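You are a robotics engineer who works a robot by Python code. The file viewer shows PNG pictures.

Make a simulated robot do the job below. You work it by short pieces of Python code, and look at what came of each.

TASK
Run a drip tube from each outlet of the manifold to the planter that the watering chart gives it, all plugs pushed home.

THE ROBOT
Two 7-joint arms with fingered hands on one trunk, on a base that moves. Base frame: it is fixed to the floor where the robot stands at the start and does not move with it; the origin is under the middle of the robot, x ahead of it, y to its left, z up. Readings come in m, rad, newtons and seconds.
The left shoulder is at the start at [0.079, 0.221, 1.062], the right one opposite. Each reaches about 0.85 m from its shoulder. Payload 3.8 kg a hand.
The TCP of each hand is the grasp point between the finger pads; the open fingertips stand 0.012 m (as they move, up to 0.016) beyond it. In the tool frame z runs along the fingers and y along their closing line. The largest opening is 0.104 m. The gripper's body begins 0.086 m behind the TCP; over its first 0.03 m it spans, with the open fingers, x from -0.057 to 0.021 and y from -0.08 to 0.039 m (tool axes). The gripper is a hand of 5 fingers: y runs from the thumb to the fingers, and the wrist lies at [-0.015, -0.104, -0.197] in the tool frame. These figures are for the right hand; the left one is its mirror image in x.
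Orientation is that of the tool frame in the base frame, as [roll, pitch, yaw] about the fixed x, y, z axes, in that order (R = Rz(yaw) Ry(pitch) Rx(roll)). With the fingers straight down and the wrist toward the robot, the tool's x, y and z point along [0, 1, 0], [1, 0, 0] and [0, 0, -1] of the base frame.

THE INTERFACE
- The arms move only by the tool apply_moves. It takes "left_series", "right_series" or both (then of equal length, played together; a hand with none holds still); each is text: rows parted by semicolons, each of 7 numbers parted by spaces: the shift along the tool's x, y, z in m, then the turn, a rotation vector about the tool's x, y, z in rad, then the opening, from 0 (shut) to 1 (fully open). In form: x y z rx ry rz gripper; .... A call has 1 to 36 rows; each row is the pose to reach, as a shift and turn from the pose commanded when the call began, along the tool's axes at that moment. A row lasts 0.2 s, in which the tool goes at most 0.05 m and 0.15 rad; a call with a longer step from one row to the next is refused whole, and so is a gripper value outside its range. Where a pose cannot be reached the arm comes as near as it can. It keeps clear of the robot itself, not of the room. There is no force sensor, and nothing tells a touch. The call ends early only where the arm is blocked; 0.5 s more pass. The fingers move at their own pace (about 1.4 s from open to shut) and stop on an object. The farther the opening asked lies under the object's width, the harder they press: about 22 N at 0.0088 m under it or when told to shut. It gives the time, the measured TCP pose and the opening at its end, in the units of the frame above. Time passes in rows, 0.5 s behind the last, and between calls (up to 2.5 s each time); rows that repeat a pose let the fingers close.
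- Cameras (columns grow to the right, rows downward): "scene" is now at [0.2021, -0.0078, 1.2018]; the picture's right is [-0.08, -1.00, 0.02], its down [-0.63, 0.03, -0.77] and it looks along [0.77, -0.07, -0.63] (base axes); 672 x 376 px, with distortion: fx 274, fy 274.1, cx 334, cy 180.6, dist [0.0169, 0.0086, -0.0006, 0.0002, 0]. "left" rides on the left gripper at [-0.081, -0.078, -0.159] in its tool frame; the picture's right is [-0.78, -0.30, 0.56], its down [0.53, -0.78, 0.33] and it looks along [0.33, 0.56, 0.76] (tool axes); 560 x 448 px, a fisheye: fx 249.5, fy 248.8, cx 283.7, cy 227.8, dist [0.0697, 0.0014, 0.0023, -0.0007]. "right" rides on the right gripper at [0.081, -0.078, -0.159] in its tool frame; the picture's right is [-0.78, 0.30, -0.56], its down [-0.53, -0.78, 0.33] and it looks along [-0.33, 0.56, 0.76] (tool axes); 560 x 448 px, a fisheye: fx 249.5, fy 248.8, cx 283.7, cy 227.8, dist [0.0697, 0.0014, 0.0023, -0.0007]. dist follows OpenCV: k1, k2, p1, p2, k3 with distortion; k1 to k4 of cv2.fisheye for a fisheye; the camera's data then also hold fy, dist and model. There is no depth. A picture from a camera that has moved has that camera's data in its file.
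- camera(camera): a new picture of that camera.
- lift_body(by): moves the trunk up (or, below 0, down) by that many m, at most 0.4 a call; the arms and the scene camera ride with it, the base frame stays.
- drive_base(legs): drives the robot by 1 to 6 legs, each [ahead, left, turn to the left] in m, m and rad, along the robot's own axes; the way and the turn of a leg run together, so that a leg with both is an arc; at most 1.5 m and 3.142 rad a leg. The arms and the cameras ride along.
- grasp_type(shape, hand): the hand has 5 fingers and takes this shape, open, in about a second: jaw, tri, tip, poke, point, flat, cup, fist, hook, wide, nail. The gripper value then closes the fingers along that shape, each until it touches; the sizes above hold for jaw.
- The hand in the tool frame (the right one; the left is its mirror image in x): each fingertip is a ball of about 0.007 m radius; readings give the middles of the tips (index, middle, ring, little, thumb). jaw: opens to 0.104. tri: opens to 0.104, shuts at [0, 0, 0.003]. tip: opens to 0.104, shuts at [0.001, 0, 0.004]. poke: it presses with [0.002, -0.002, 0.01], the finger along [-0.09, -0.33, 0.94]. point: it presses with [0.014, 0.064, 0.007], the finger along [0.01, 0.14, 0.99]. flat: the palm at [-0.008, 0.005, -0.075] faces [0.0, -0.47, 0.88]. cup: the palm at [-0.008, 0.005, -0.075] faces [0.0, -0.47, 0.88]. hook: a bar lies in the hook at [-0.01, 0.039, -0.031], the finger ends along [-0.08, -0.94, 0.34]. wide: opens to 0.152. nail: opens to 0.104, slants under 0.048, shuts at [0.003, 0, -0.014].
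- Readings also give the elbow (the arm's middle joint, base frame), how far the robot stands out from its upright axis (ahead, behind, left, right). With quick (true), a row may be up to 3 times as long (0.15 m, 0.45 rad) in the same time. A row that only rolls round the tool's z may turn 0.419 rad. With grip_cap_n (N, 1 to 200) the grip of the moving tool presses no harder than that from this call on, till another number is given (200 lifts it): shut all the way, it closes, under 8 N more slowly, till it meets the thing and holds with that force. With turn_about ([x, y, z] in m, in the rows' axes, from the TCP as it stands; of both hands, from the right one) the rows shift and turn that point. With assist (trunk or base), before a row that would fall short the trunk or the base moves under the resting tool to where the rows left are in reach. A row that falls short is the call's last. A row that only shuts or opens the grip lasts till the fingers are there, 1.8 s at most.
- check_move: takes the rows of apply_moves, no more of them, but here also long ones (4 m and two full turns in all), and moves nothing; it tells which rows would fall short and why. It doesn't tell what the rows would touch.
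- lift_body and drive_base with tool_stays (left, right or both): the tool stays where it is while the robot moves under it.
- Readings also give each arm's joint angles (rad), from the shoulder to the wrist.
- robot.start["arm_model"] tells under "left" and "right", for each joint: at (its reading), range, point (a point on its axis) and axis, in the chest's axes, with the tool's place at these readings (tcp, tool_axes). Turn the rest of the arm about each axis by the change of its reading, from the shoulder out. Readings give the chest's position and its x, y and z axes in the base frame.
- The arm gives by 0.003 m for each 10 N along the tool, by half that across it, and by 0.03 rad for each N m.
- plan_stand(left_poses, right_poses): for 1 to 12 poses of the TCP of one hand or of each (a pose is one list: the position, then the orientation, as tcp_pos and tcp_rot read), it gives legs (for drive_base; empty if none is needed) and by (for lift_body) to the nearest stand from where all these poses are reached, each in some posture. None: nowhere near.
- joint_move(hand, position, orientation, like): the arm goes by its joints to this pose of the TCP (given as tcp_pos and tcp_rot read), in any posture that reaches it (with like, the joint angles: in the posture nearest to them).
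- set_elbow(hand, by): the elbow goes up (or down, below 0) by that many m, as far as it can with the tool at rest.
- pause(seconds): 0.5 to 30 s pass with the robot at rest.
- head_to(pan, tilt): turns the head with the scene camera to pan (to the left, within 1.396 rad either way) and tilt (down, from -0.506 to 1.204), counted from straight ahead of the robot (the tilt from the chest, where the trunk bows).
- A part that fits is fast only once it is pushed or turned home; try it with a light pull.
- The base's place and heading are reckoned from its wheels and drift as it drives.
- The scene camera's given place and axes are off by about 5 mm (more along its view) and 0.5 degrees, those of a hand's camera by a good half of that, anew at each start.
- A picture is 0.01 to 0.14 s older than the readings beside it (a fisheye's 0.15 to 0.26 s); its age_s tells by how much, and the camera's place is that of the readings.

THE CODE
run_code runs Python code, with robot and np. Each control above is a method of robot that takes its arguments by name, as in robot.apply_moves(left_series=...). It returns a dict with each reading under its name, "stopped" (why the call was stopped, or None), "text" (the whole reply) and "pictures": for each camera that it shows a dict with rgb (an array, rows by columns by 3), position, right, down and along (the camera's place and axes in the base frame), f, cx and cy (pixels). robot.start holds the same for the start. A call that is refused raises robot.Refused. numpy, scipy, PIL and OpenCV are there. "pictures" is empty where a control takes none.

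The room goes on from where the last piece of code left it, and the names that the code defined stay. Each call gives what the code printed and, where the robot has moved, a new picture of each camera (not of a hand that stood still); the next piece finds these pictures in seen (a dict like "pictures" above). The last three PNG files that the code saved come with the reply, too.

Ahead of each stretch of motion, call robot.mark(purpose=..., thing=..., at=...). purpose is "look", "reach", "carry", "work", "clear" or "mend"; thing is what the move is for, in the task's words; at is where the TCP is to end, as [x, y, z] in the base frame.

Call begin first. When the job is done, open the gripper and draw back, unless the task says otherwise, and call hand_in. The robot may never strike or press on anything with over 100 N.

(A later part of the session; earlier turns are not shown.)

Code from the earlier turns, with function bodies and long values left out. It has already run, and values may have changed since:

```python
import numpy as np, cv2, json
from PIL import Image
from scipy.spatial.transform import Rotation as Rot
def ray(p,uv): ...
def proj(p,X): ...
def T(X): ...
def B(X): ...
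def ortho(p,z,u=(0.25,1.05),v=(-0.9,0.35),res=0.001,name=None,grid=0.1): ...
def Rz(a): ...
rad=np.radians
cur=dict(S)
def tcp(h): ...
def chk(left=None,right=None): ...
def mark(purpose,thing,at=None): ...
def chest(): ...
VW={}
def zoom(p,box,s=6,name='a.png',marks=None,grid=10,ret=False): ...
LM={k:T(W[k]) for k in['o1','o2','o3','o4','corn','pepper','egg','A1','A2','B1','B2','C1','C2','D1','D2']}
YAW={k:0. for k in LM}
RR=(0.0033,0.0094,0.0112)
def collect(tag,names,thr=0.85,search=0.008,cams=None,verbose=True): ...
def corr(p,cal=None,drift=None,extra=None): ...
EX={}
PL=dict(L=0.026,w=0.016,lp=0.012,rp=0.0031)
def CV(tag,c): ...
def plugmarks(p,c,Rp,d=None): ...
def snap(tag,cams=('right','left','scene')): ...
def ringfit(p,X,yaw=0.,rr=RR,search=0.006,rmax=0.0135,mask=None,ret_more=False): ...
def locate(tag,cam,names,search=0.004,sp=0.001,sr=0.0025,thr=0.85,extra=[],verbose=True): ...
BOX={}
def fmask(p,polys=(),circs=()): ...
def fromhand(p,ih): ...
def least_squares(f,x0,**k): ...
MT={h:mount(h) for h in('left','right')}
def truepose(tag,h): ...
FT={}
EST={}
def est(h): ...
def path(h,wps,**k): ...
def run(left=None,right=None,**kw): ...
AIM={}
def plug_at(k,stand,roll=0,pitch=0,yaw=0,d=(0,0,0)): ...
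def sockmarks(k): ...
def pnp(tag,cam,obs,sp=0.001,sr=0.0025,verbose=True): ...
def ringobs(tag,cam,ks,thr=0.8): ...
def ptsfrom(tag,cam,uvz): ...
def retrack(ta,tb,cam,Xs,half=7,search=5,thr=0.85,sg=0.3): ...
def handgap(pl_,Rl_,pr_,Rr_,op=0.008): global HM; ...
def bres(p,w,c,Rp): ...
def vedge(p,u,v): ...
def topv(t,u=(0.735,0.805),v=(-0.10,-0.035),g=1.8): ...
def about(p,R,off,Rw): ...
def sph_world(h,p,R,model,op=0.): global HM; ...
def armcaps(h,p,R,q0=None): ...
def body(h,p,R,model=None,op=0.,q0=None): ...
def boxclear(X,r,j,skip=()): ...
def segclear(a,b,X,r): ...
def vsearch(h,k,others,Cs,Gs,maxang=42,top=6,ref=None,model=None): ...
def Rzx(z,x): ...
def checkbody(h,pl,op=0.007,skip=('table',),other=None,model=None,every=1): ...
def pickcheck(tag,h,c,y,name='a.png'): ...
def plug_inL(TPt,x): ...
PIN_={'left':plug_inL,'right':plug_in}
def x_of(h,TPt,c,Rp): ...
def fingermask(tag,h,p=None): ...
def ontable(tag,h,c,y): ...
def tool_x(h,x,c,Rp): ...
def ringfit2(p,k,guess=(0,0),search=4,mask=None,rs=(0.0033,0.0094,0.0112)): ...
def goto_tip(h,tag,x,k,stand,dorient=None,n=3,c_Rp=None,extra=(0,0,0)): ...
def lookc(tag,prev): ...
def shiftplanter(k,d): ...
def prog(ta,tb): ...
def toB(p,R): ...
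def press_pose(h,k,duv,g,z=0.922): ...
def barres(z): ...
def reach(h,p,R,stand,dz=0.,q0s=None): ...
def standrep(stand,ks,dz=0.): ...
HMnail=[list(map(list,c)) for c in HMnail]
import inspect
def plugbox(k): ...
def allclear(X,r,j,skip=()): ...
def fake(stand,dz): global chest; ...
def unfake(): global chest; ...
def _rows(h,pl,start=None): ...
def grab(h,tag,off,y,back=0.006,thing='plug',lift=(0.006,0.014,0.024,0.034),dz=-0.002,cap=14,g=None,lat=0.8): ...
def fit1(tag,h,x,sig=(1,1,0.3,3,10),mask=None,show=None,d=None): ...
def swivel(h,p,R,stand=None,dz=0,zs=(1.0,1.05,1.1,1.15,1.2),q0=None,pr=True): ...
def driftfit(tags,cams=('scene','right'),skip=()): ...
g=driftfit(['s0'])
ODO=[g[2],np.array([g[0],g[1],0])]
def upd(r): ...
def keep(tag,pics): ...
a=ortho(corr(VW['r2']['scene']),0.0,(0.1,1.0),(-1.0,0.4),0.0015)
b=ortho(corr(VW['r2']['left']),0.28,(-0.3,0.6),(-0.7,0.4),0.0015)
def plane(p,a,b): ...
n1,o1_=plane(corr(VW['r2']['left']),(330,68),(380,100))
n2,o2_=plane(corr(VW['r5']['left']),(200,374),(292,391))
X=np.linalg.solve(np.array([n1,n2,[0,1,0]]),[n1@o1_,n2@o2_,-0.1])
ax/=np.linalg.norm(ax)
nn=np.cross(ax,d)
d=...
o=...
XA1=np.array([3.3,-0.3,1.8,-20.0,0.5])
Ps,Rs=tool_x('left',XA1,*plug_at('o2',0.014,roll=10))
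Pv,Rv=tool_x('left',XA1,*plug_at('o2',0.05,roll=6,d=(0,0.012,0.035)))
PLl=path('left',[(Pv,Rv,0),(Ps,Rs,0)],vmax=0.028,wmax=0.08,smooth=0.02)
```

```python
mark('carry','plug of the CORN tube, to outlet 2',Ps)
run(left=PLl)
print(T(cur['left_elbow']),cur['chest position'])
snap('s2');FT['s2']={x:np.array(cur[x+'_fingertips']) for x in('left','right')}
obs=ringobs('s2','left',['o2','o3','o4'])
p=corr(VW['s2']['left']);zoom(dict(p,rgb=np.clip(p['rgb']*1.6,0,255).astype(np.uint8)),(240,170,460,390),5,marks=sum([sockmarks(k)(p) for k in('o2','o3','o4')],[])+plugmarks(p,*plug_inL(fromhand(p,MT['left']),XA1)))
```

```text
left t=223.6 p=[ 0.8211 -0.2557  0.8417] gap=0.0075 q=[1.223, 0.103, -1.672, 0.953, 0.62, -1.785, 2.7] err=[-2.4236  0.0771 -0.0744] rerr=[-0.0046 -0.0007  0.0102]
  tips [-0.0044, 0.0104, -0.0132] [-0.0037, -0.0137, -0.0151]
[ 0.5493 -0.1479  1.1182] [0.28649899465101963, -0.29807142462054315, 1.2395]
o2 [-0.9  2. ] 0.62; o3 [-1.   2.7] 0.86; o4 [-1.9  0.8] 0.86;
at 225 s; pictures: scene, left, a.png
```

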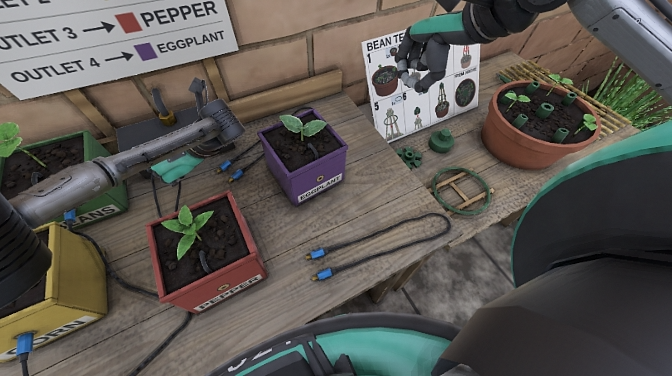

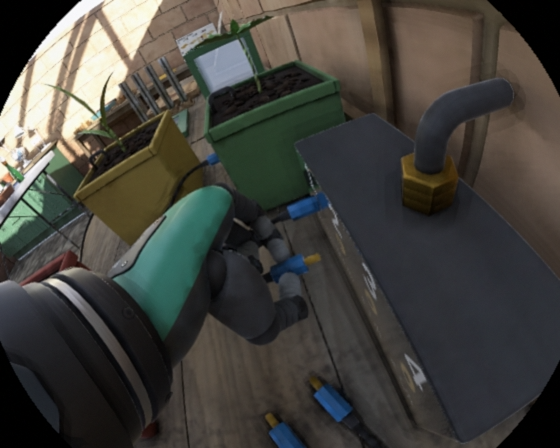

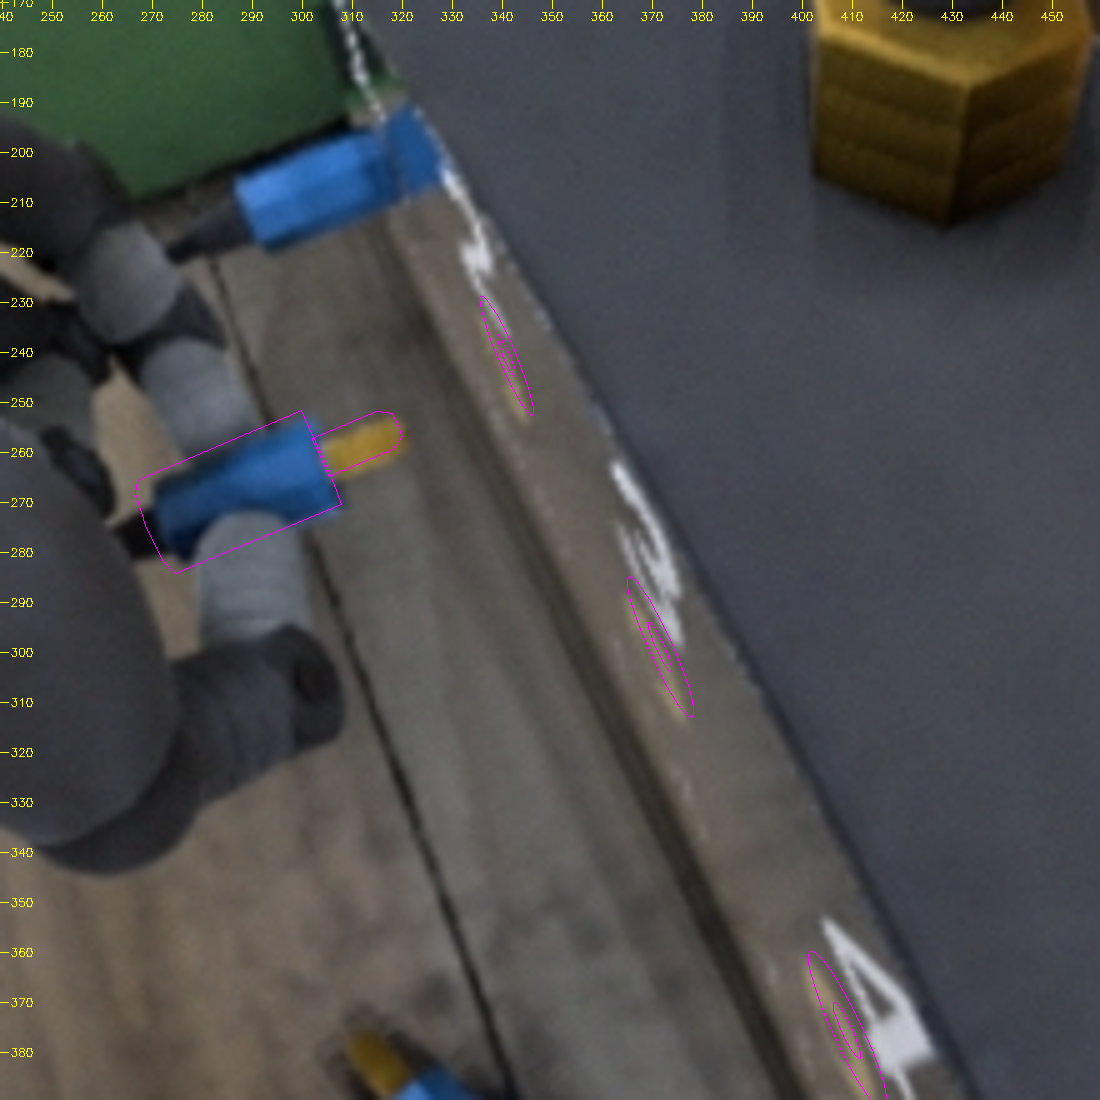

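```python
p=corr(VW['s2']['left']);f=p['rgb'].astype(float);yel=np.clip(((f[...,0]+f[...,1])/2-f[...,2])*7-40,0,255).astype(np.uint8)
ims=[];ims2=[]
for k in('o2','o3','o4'):
    u=np.round(proj(p,B(LM[k]))).astype(int);box=(u[0]-20,u[1]-26,u[0]+20,u[1]+26)
    ims.append(zoom(dict(p,rgb=np.clip((f-40)*3,0,255).astype(np.uint8)),box,12,ret=True));ims2.append(zoom(dict(p,rgb=np.dstack([yel]*3)),box,12,marks=sockmarks(k)(p),ret=True))
Image.fromarray(np.vstack([np.hstack(ims),np.hstack(ims2)])).save('a.png')
x2,cst=fit1('s2','left',XA1,sig=(1,1,0.05,4,10),show='b.png');print(np.round(x2,1),cst)
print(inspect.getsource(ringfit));print(RR);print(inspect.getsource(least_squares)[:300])
```

```text
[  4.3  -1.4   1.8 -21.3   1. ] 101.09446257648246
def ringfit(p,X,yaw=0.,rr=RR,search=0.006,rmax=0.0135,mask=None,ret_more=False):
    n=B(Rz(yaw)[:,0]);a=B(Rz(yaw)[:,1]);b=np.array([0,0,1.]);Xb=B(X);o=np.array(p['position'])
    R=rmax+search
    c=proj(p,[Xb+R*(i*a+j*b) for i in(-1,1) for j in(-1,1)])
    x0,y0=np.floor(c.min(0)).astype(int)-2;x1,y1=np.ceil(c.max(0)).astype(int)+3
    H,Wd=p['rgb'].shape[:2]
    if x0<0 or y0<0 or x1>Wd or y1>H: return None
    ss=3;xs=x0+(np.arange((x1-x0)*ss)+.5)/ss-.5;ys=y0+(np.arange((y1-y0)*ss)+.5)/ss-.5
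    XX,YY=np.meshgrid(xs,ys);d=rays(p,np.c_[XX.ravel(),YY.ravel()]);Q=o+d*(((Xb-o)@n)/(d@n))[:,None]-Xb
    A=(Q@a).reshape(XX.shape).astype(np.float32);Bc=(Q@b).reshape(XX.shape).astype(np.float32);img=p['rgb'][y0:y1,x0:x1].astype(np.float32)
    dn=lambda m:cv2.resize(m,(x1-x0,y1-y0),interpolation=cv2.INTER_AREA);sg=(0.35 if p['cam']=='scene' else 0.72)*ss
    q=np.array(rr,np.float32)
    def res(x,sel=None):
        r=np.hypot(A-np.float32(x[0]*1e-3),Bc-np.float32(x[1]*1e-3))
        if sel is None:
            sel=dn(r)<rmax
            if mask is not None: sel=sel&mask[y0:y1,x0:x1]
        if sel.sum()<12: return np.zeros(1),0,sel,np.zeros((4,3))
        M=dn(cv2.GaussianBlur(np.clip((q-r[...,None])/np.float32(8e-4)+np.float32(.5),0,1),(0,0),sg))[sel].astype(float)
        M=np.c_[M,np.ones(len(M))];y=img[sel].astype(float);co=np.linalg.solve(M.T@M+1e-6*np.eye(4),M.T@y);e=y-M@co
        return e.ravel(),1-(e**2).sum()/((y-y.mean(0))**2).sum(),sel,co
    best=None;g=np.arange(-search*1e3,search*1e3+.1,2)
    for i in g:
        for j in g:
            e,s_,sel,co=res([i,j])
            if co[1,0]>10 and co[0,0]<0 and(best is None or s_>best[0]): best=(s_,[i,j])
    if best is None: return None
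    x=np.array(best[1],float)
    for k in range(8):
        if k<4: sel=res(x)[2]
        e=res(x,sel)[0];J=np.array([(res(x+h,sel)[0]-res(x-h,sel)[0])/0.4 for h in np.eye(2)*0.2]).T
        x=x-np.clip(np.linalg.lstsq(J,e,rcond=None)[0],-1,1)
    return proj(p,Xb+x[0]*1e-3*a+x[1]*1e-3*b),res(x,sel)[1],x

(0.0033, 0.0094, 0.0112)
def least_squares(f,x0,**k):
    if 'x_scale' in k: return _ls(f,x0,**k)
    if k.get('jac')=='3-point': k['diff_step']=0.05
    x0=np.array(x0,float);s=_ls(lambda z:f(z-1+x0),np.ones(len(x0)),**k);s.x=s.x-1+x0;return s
at 225 s; pictures: a.png, b.png
```

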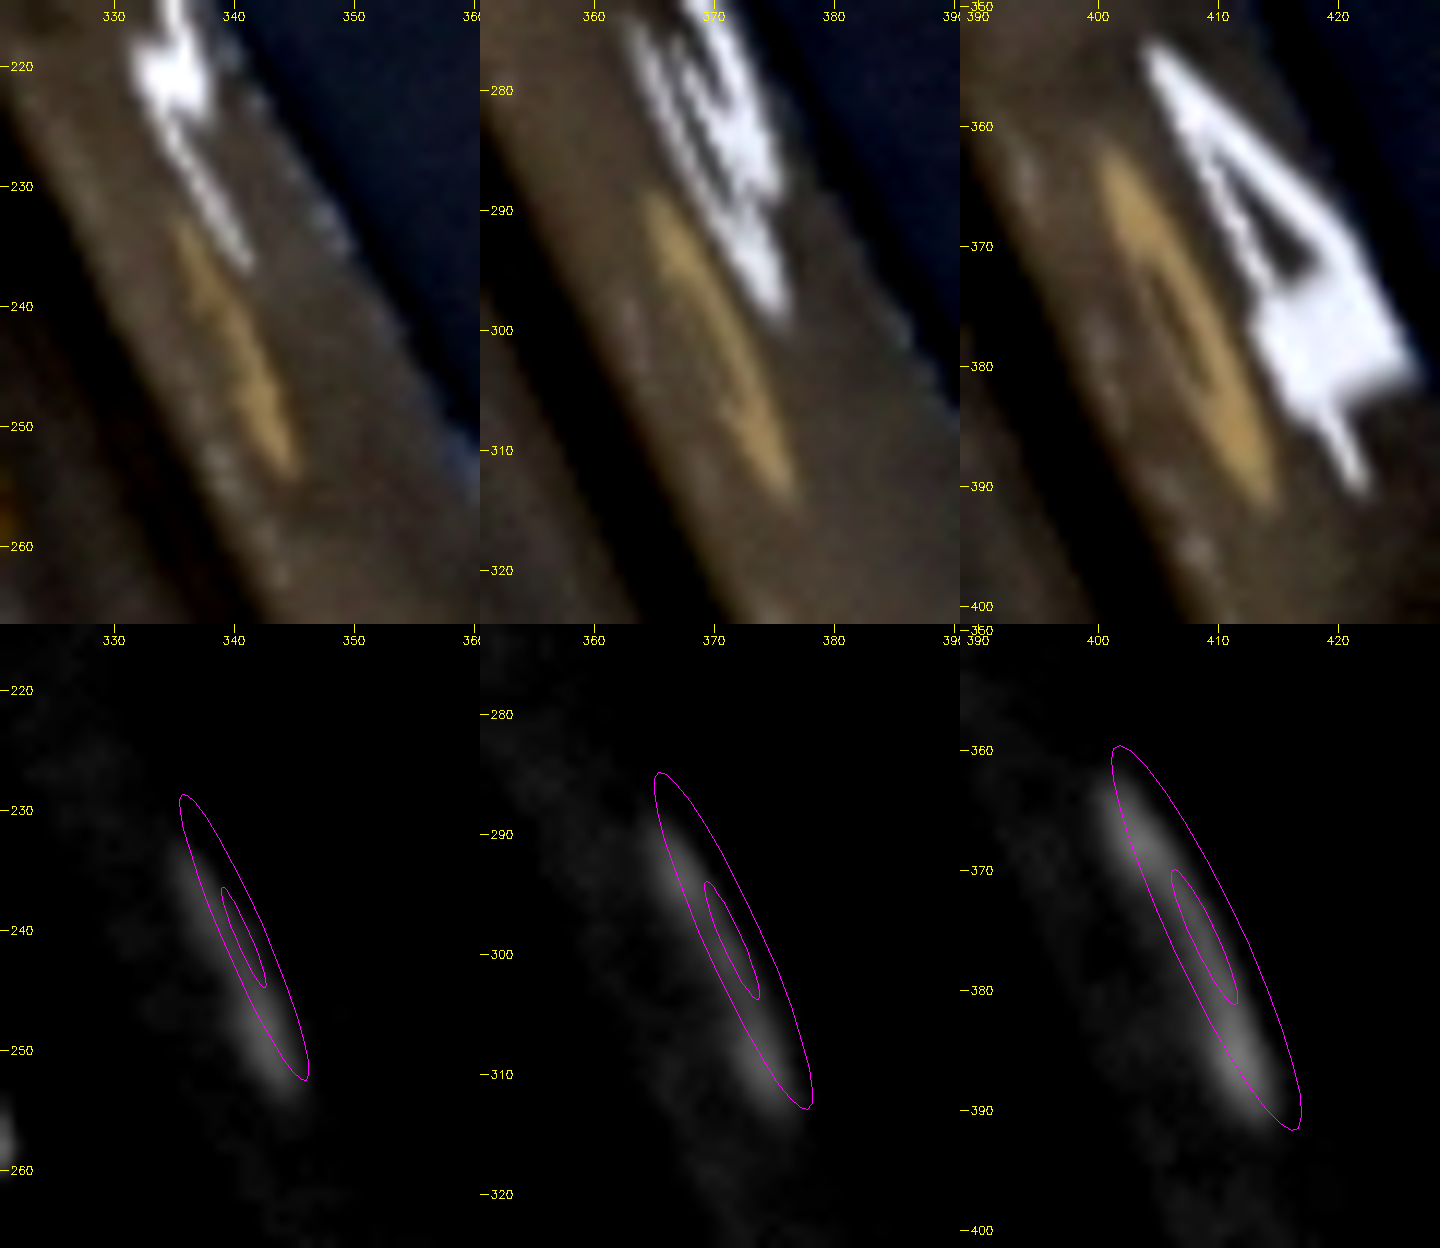

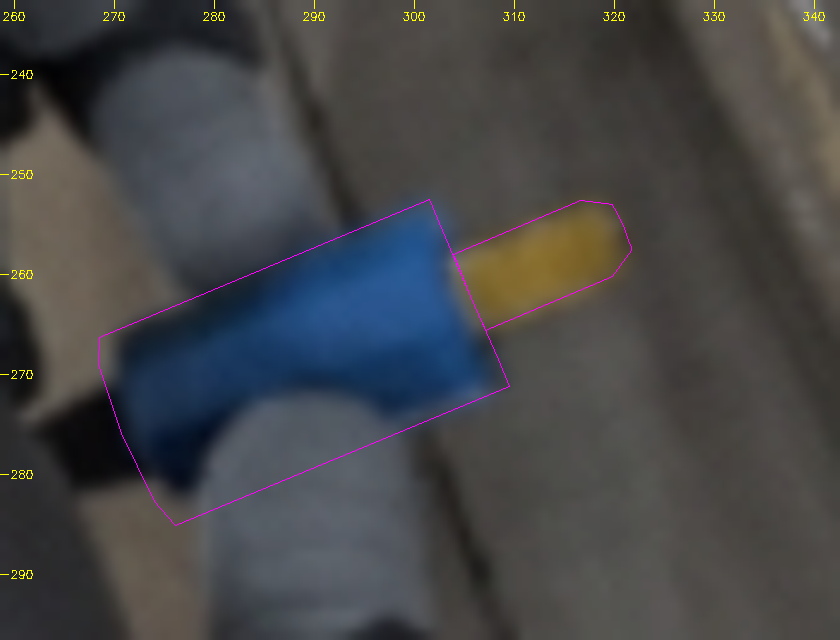

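```python
def edge(t,cam='left'):
    f=VW[t][cam]['rgb'].astype(np.float32);return f
ims=[]
for t in('r4l','r6','s1','s2'):
    p=VW[t]['left'];gn=1.0 if t=='r4l' else 1.5
    ims.append(zoom(dict(p,rgb=np.clip(p['rgb']*gn,0,255).astype(np.uint8)),(195,175,330,350),7,ret=True,marks=[np.array([[x,175],[x,350]]) for x in(230,270,310)]+[np.array([[195,y],[330,y]]) for y in(185,237,271,343)]))
Image.fromarray(np.hstack(ims[1::2])).save('a.png')
for t in('r4l','r5','r6','s0','s1','s2'):
    f=VW[t]['left']['rgb'].astype(float);gm=np.clip(((f[...,1]-f[...,0])/(f.sum(-1)+30)-0.06)*12,0,1);gm[:183]=0;gm[:,:150]=0;gm[:,240:]=0;gm[250:]=0
    Y,X=np.mgrid[:448,:560];print(t,'green',np.round([(gm*X).sum()/gm.sum(),(gm*Y).sum()/gm.sum(),gm.sum()],1),np.round(fit1(t,'left',XA1,sig=(1,1,0.05,2,10))[0],1),FT[t]['left'][[0,4]].tolist())
```

```text
r4l green [ 192.8  220.5 3592.2] [  2.8   0.6   1.8 -18.7  -7.1] [[-0.0021, 0.0105, -0.0133], [-0.0028, -0.0133, -0.0161]]
r5 green [ 192.5  220.9 3506.1] [  3.3  -0.8   1.8 -21.    2.4] [[-0.0043, 0.0107, -0.0141], [-0.0026, -0.0138, -0.0153]]
r6 green [ 192.6  220.1 3627.6] [  3.1  -0.2   1.8 -21.8   0.9] [[-0.0025, 0.0105, -0.0131], [-0.0027, -0.0132, -0.0151]]
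s0 green [ 192.6  220.1 3626.7] [  3.4  -0.8   1.8 -20.7   3.1] [[-0.0033, 0.0101, -0.0132], [-0.0037, -0.0137, -0.0151]]
s1 green [ 192.6  220.1 3631.1] [  3.4  -0.7   1.8 -20.8   2.8] [[-0.0033, 0.0101, -0.0132], [-0.0037, -0.0137, -0.0151]]
s2 green [ 195.5  220.9 3152.8] [  4.3  -1.3   1.8 -21.4   1. ] [[-0.0044, 0.0104, -0.0132], [-0.0037, -0.0137, -0.0151]]
at 225 s; pictures: a.png
```

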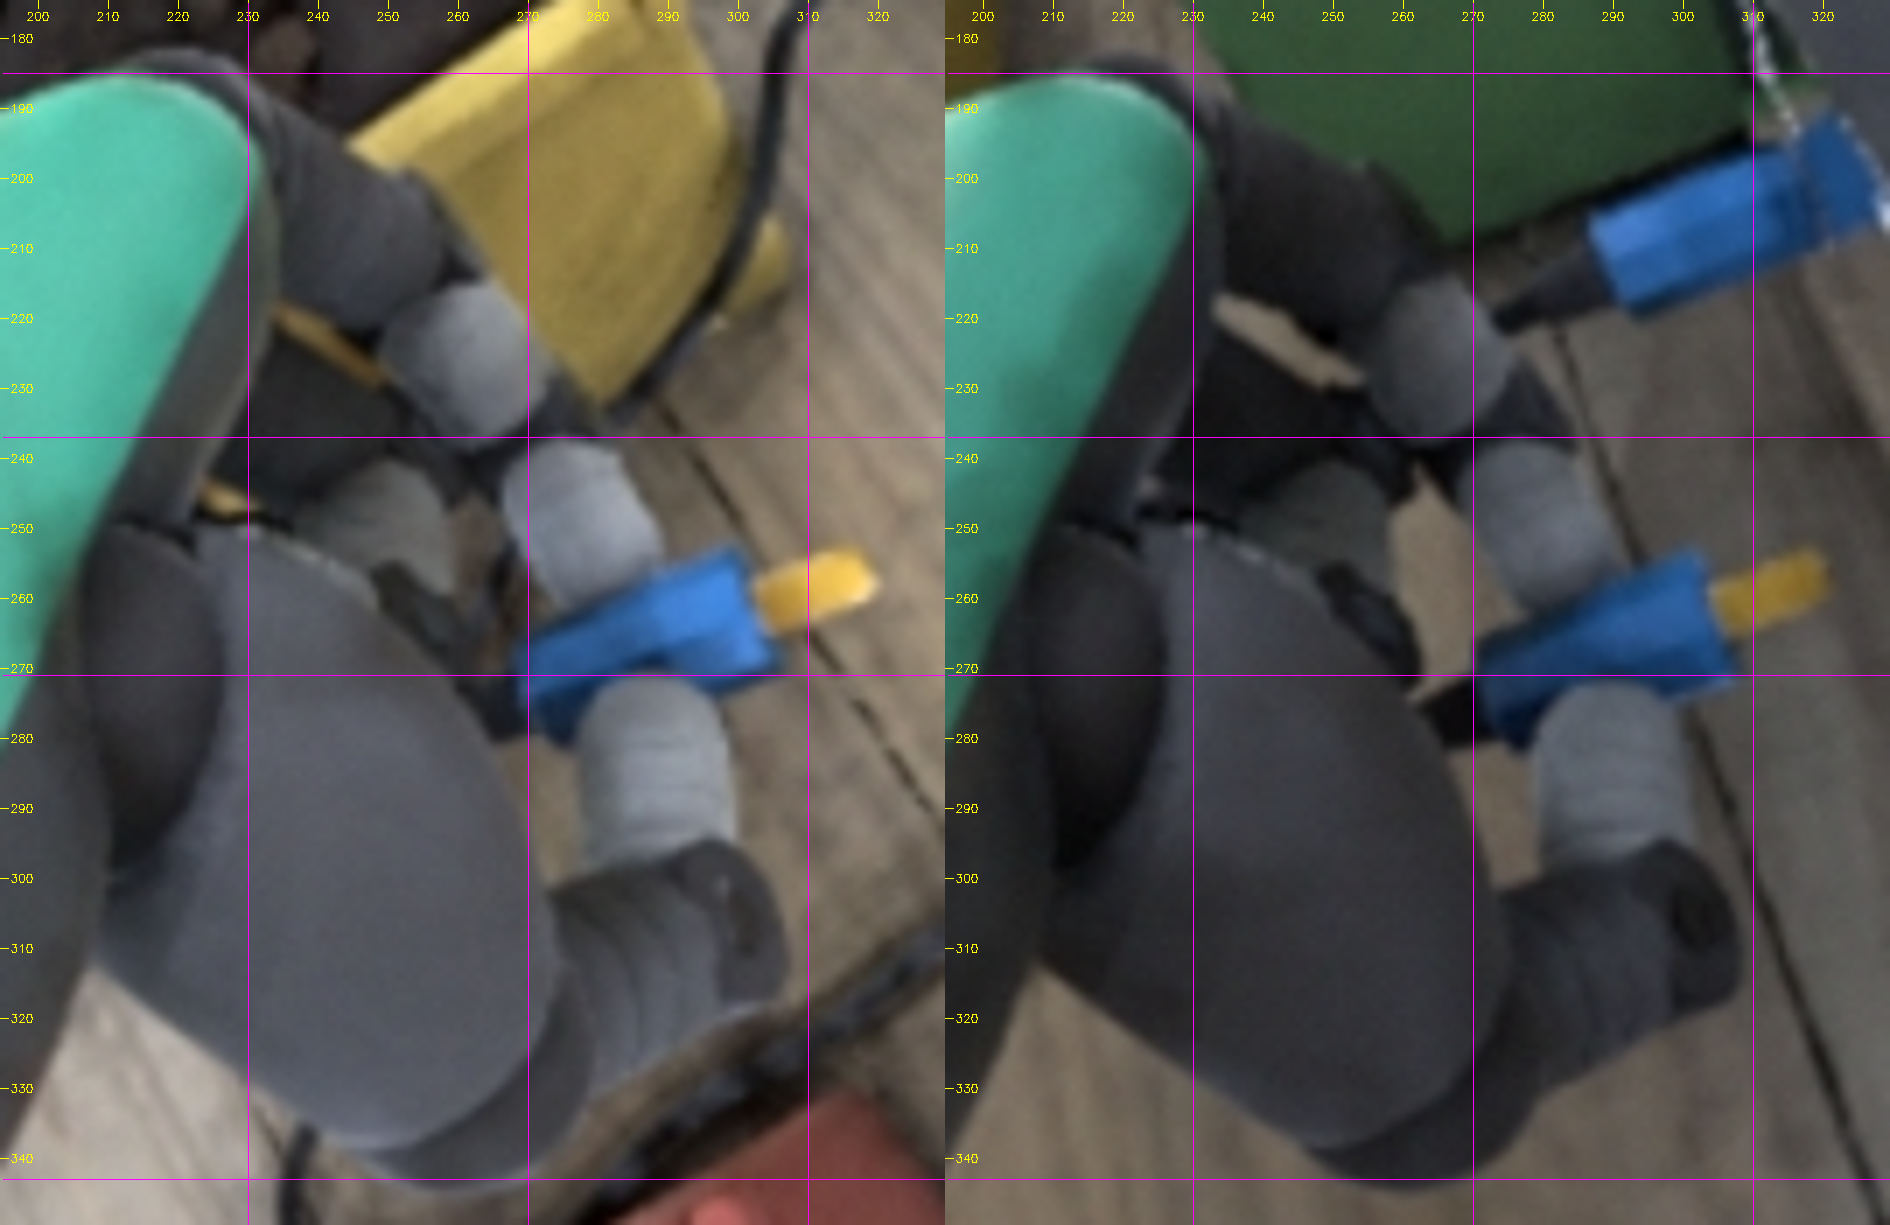

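```python
def faceimg(p,u=0.8639,v=(-0.395,-0.175),z=(0.805,0.90),res=0.00025):
    vs=np.arange(v[1],v[0],-res);zs=np.arange(z[1],z[0],-res);V,Z=np.meshgrid(vs,zs);U=u+(V+0.3)*0.0053
    m=proj(p,B(np.c_[U.ravel(),V.ravel(),Z.ravel()])).reshape(V.shape+(2,)).astype(np.float32);return cv2.remap(p['rgb'],m[...,0],m[...,1],cv2.INTER_CUBIC),U,V,Z
def digits(p):
    im,U,V,Z=faceimg(p);f=im.astype(float);out={}
    for k in('o2','o3','o4'):
        m=(np.abs(V-LM[k][1])<0.016)&(Z>0.8655)&(Z<0.896);w=f[...,2];lo=np.percentile(w[m],35);hi=np.percentile(w[m],99);w=np.clip((w-lo)/(hi-lo)-0.15,0,1)*m
        out[k]=np.array([(w*a).sum()/w.sum() for a in(U,V,Z)])
    return out
D_=[]
for t,c in(('r5','left'),('r5','right'),('s1','scene'),('s1','right')):
    if (t,c) not in EX: locate(t,c,['o2','o3','o4','egg','C1','C2'],verbose=False)
    d=digits(CV(t,c));print(t,c,{k:np.round((d[k]-LM[k])*1000,1).tolist() for k in d});D_.append(d)
def yring(p,k,guess):
    f=p['rgb'].astype(float);y=np.clip((f[...,0]+f[...,1])/2-f[...,2],0,None);q=dict(p,rgb=np.dstack([y]*3))
    return ringfit2(q,k,guess=np.array(guess,float),search=2,mask=f[...,2]<100)
p=corr(VW['s2']['left']);obs=[]
for k,gs in(('o2',(-0.5,3)),('o3',(-1,2.7)),('o4',(-1.9,0.8))):
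    uv,sc=yring(p,k,gs);print(k,uv,sc);obs.append((k,uv,0.3))
pnp('s2','left',obs,sp=0.002,sr=0.004)
d=digits(CV('s2','left'));print({k:np.round((d[k]-LM[k])*1000,1).tolist() for k in d})
Image.fromarray(np.vstack([np.hstack([faceimg(CV(t,c))[0] for t,c in pr]) for pr in((('r5','left'),('s1','scene')),(('s2','left'),('s1','right')))])).save('a.png')
c_,Rp_=plug_inL(truepose('s2','left'),[4.3,-1.4,1.4,-21,1]);print('tip',(c_+0.025*Rp_[:,0]-LM['o2'])*1000,np.degrees(Rot.from_matrix(Rp_).as_euler('ZYX')),truepose('s2','left')[0]-tcp('left')[0])
```

```text
r5 left {'o2': [-0.1, 0.2, 27.1], 'o3': [-0.1, -0.7, 27.6], 'o4': [0.0, -1.1, 27.1]}
r5 right {'o2': [-0.1, -0.1, 27.6], 'o3': [-0.1, -0.8, 28.2], 'o4': [0.0, -1.4, 28.7]}
s1 scene {'o2': [-0.1, 0.3, 26.8], 'o3': [-0.1, -0.9, 27.9], 'o4': [0.0, -1.3, 27.6]}
s1 right {'o2': [-0.1, 0.7, 26.7], 'o3': [-0.1, -0.7, 27.5], 'o4': [0.0, -1.1, 27.4]}
o2 [340.1741 243.3126] 0.8515075639926051
o3 [370.616  301.0242] 0.8611894644375911
o4 [407.3282 376.3226] 0.8506338779663747
s2 left ex [ 0.7314  0.0643  2.6836  0.4746  1.4559 -2.4086] res [[0.1, -0.1], [-0.1, -0.1], [-0.0, 0.2]]
{'o2': [-0.1, 1.8, 28.6], 'o3': [-0.1, -0.6, 28.4], 'o4': [0.0, -1.0, 26.8]}
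tip [-16.8046  -2.9999   0.3853] [1.0752 0.726  9.798 ] [-0.0013 -0.0025  0.0006]
at 225 s; pictures: a.png
```

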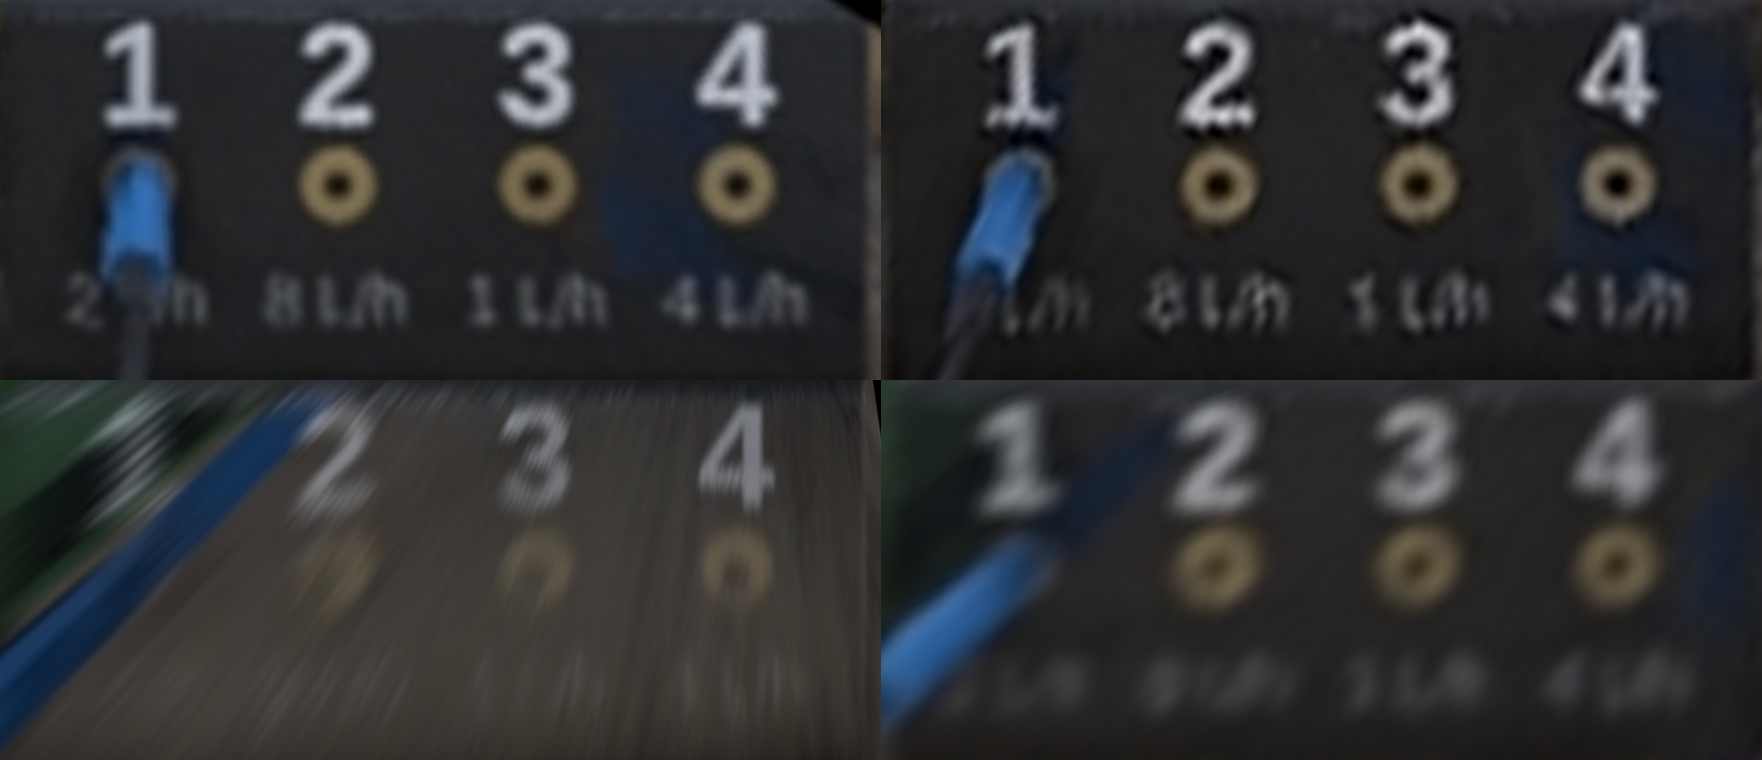

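```python
XA1=np.array([4.3,-1.4,1.4,-21,1.])
pl=goto_tip('left','s2',XA1,'o2',0.0025,dorient=(-1.0,-0.5),n=4)
mark('carry','plug of the CORN tube, to outlet 2',pl[-1][0])
run(left=pl)
def lookL(tag,x,prev,show=True):
    snap(tag,('left',));FT[tag]={h:np.array(cur[h+'_fingertips']) for h in('left','right')}
    p=corr(VW[tag]['left']);pp=corr(VW[tag]['left'],extra=EX[(prev,'left')]);obs=[]
    x2,cst=fit1(tag,'left',x,sig=(1,1,0.05,2,10));c,Rp=plug_inL(fromhand(p,MT['left']),x2)
    mk=fmask(p,polys=plugmarks(p,c,Rp,dict(PL,w=PL['w']+0.002,rp=0.0042,lp=0.0132)))
    for k in('o2','o3','o4'):
        f=p['rgb'].astype(float);y=np.clip((f[...,0]+f[...,1])/2-f[...,2],0,None)
        uv,sc=ringfit2(dict(p,rgb=np.dstack([y]*3)),k,guess=proj(pp,B(LM[k]))-proj(p,B(LM[k])),search=3,mask=(f[...,2]<100)&mk);print(k,np.round(uv,1),round(sc,2),end='; ')
        if sc>0.5: obs.append((k,uv,0.3))
    pnp(tag,'left',obs,sp=0.002,sr=0.004)
    c,Rp=plug_inL(truepose(tag,'left'),x2);print('x',np.round(x2,1),'tip',np.round((c+0.025*Rp[:,0]-LM['o2'])*1000,1),np.round(np.degrees(Rot.from_matrix(Rp).as_euler('ZYX')),1),'true-aim',np.round((truepose(tag,'left')[0]-AIM['left'][0])*1000,1))
    q=CV(tag,'left');q=dict(q,rgb=np.clip(q['rgb']*2.0,0,255).astype(np.uint8))
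    Image.fromarray(np.hstack([zoom(q,(262,215,352,305),10,ret=True,marks=m) for m in(plugmarks(q,c,Rp)+sockmarks('o2')(q),None)])).save('a.png')
    Image.fromarray(faceimg(CV(tag,'left'))[0]).save('b.png')
    return x2
x3=lookL('A_3',XA1,'s2')
```

```text
left t=226.2 p=[ 0.835  -0.2518  0.8413] gap=0.0075 q=[1.229, 0.093, -1.676, 0.902, 0.602, -1.74, 2.667] err=[ 0.6426  2.8866 -0.3902] rerr=[ 0.003  -0.0032  0.0011]
  tips [-0.0035, 0.0099, -0.0135] [-0.0037, -0.0144, -0.0144]
o2 [326.1 255.4] 0.36; o3 [354.2 314.3] 0.73; o4 [390.5 390.9] 0.82; A_3 left ex [-1.4355  0.1142  1.7696  1.0453 -0.4442 -3.5627] res [[0.2, -0.4], [-0.2, 0.4]]
x [  3.9  -1.4   1.4 -21.3   1.3] tip [-3.8  0.7  0.8] [ 0.3  0.4 10. ] true-aim [-0.9  0.5  0.9]
at 227 s; pictures: scene, left, a.png, b.png
```

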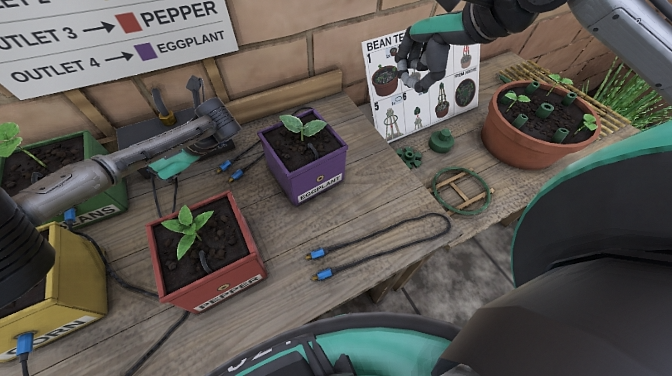

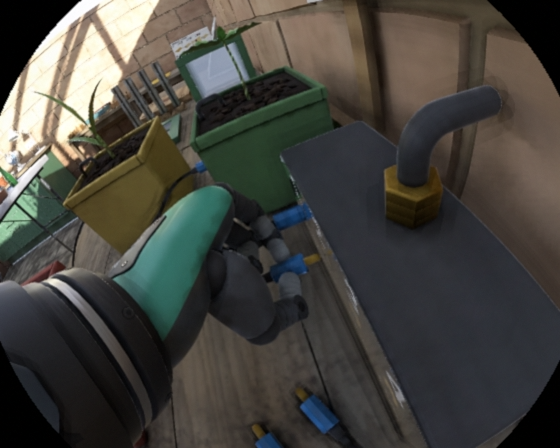

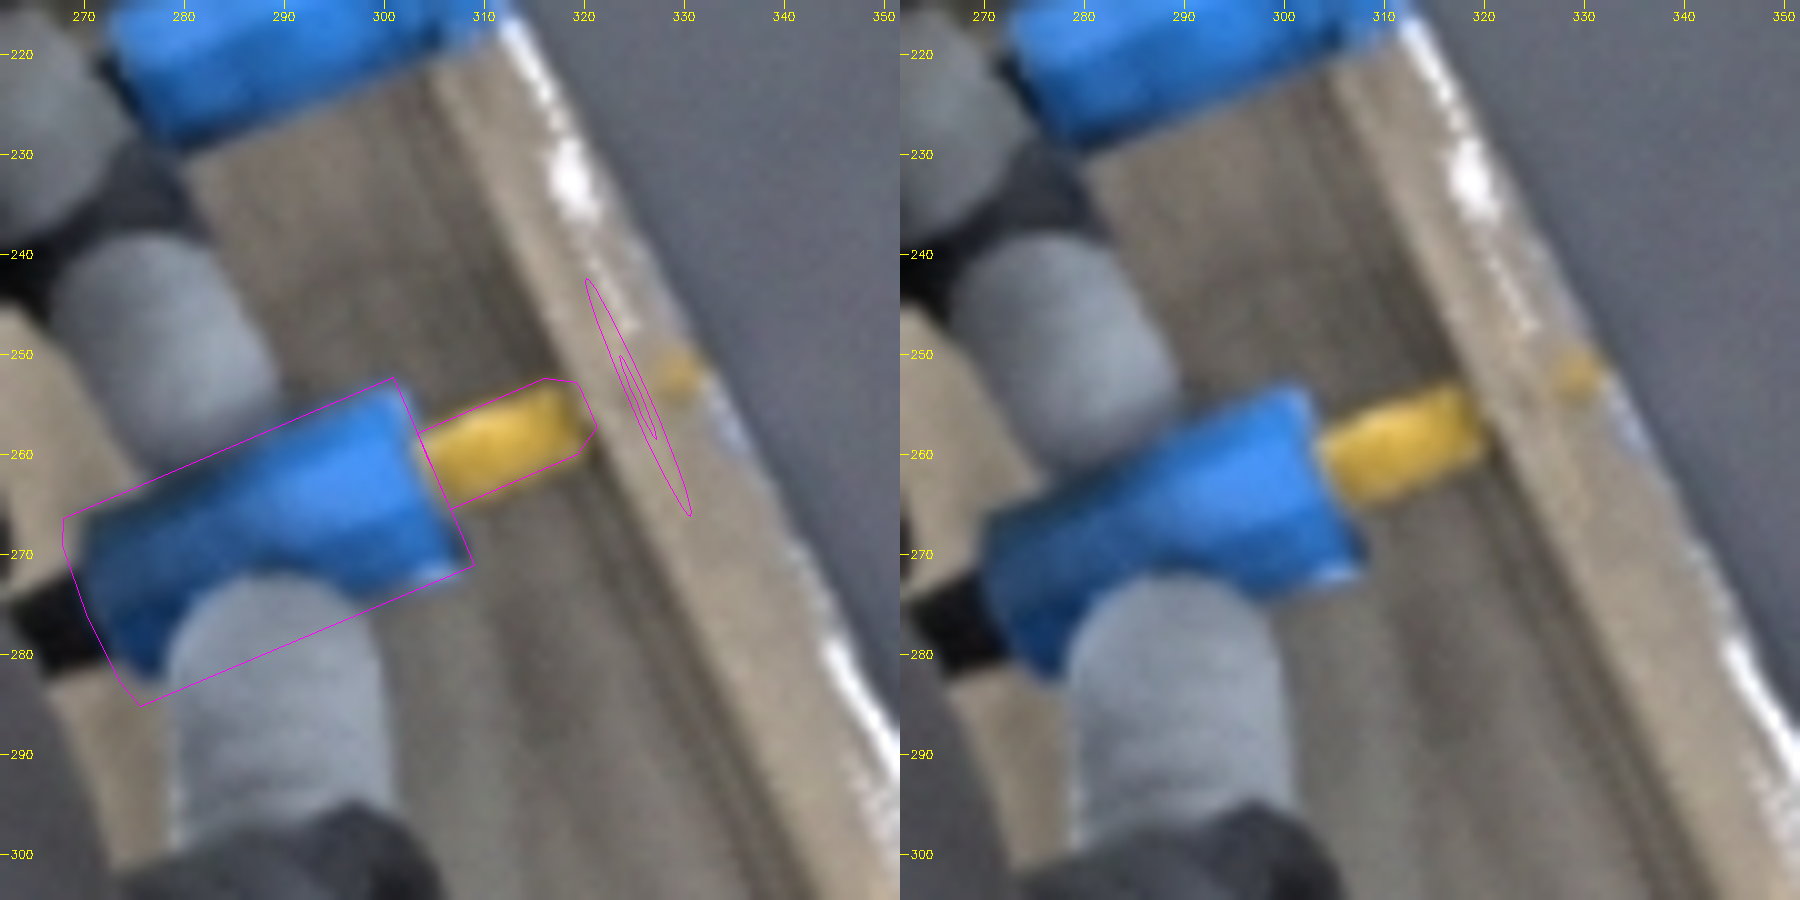

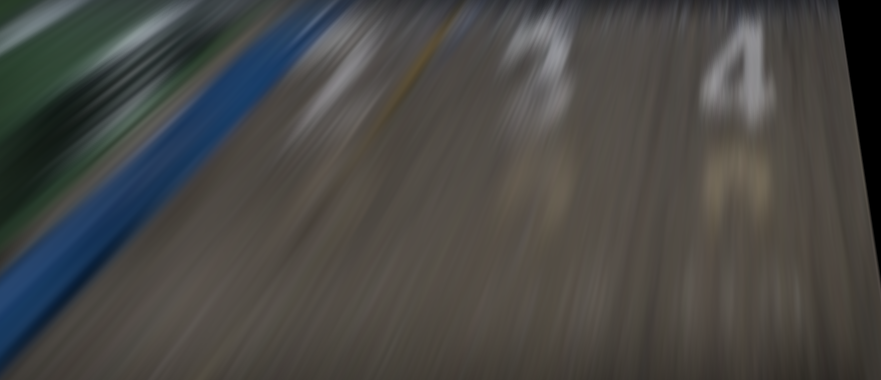

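```python
XS=ptsfrom('s2','left',[((297,145),0.897),((373,113),0.897),((461,439),0.897),((429,213),0.897),((403,204),0.897),((314,381),0.8086),((270,417),0.8086),((340,86),0.926),((207,137),0.926),((419,376),0.878)])
print(np.round(XS,4))
def lookT(tag,h,x,prev,XS,k,take=True,box=(262,215,352,305),gain=2.0,sig=(1,1,0.05,2,10)):
    if take: snap(tag,(h,));FT[tag]={a:np.array(cur[a+'_fingertips']) for a in('left','right')}
    pnp(tag,h,retrack(prev,tag,h,XS,half=6,thr=0.8),sp=0.002,sr=0.004)
    x2,cst=fit1(tag,h,x,sig=sig);c,Rp=PIN_[h](truepose(tag,h),x2)
    print('x',np.round(x2,1),'tip',np.round(Rz(YAW[k]).T@(c+0.025*Rp[:,0]-LM[k])*1000,1),np.round(np.degrees(Rot.from_matrix(Rz(YAW[k]).T@Rp).as_euler('ZYX')),1),'true-aim',np.round((truepose(tag,h)[0]-AIM[h][0])*1000,1))
    q=CV(tag,h);q=dict(q,rgb=np.clip(q['rgb']*gain,0,255).astype(np.uint8))
    Image.fromarray(np.hstack([zoom(q,box,10,ret=True,marks=m) for m in(plugmarks(q,c,Rp)+sockmarks(k)(q),None)])).save('a.png')
    return x2
x3=lookT('A_3','left',XA1,'s2',XS,'o2',take=False)
```

```text
[[ 0.8668 -0.1817  0.897 ]
 [ 0.9422 -0.177   0.897 ]
 [ 0.865  -0.3909  0.897 ]
 [ 0.9082 -0.2958  0.897 ]
 [ 0.8997 -0.2829  0.897 ]
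 [ 0.8077 -0.3347  0.8086]
 [ 0.7681 -0.351   0.8086]
 [ 0.921  -0.1643  0.926 ]
 [ 0.7993 -0.1553  0.926 ]
 [ 0.8647 -0.3621  0.878 ]]
lost [ 0.8668 -0.1817  0.897 ] 0.78
lost [ 0.865  -0.3909  0.897 ] 0.0
lost [ 0.8077 -0.3347  0.8086] 0.78
lost [ 0.8647 -0.3621  0.878 ] 0.69
A_3 left ex [-1.224   0.92    1.8594 -0.785  -0.9598 -0.479 ] res [[0.5, -0.1], [0.6, 0.1], [-0.1, -0.5], [-0.4, -0.3], [-0.2, 0.4], [-0.4, 0.8]]
x [  3.9  -1.4   1.4 -21.3   1.3] tip [-3.7  1.2  0.7] [0.5 0.4 9.8] true-aim [-0.8  0.9  0.8]
at 227 s; pictures: a.png
```

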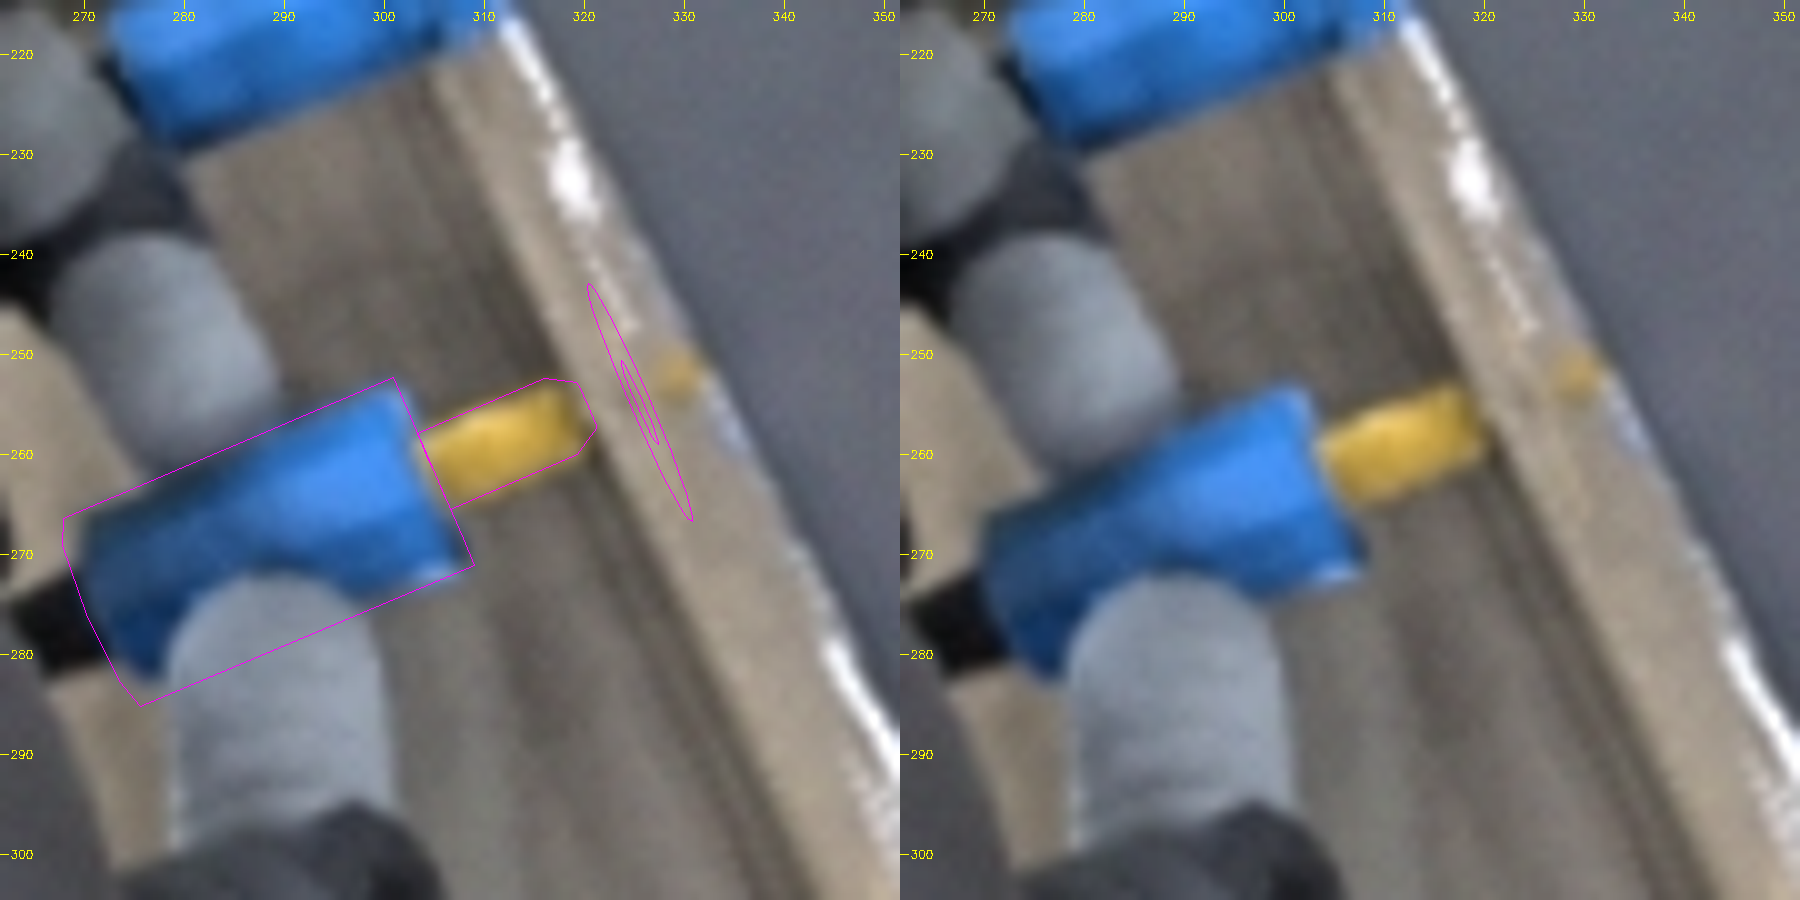

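```python
p,R=est('left');d=np.array([0,-0.0008,-0.0001])
pl=[(p+d+[s,0,0],R,0) for s in(0.001,0.003,0.005,0.0072)]
mark('work','plug into outlet 2',pl[-1][0])
run(left=pl)
x4=lookT('A_4','left',x3,'A_3',XS,'o2')
```

```text
left t=228.4 p=[ 0.8414 -0.2517  0.841 ] gap=0.0075 q=[1.229, 0.066, -1.674, 0.85, 0.6, -1.721, 2.649] err=[-0.1253  3.7765 -0.5902] rerr=[ 0.003  -0.0032  0.0011]
  tips [-0.0035, 0.0099, -0.0135] [-0.0024, -0.0133, -0.0148]
A_4 left ex [-0.073   0.5332  2.1893  1.1988  4.7102  6.4196] res [[-0.5, -1.2], [0.1, 0.2], [2.8, 5.2], [0.1, 0.2], [-0.0, 0.2], [-0.8, -1.6], [-0.2, -0.7], [-0.5, 0.9], [0.2, 0.6], [-0.0, -0.7]]
x [  3.1  -1.2   1.4 -21.6   1.3] tip [ 0.4 -0.3  0.9] [ 0.9  0.9 10.1] true-aim [-3.1  0.1  1.3]
at 229 s; pictures: scene, left, a.png
```

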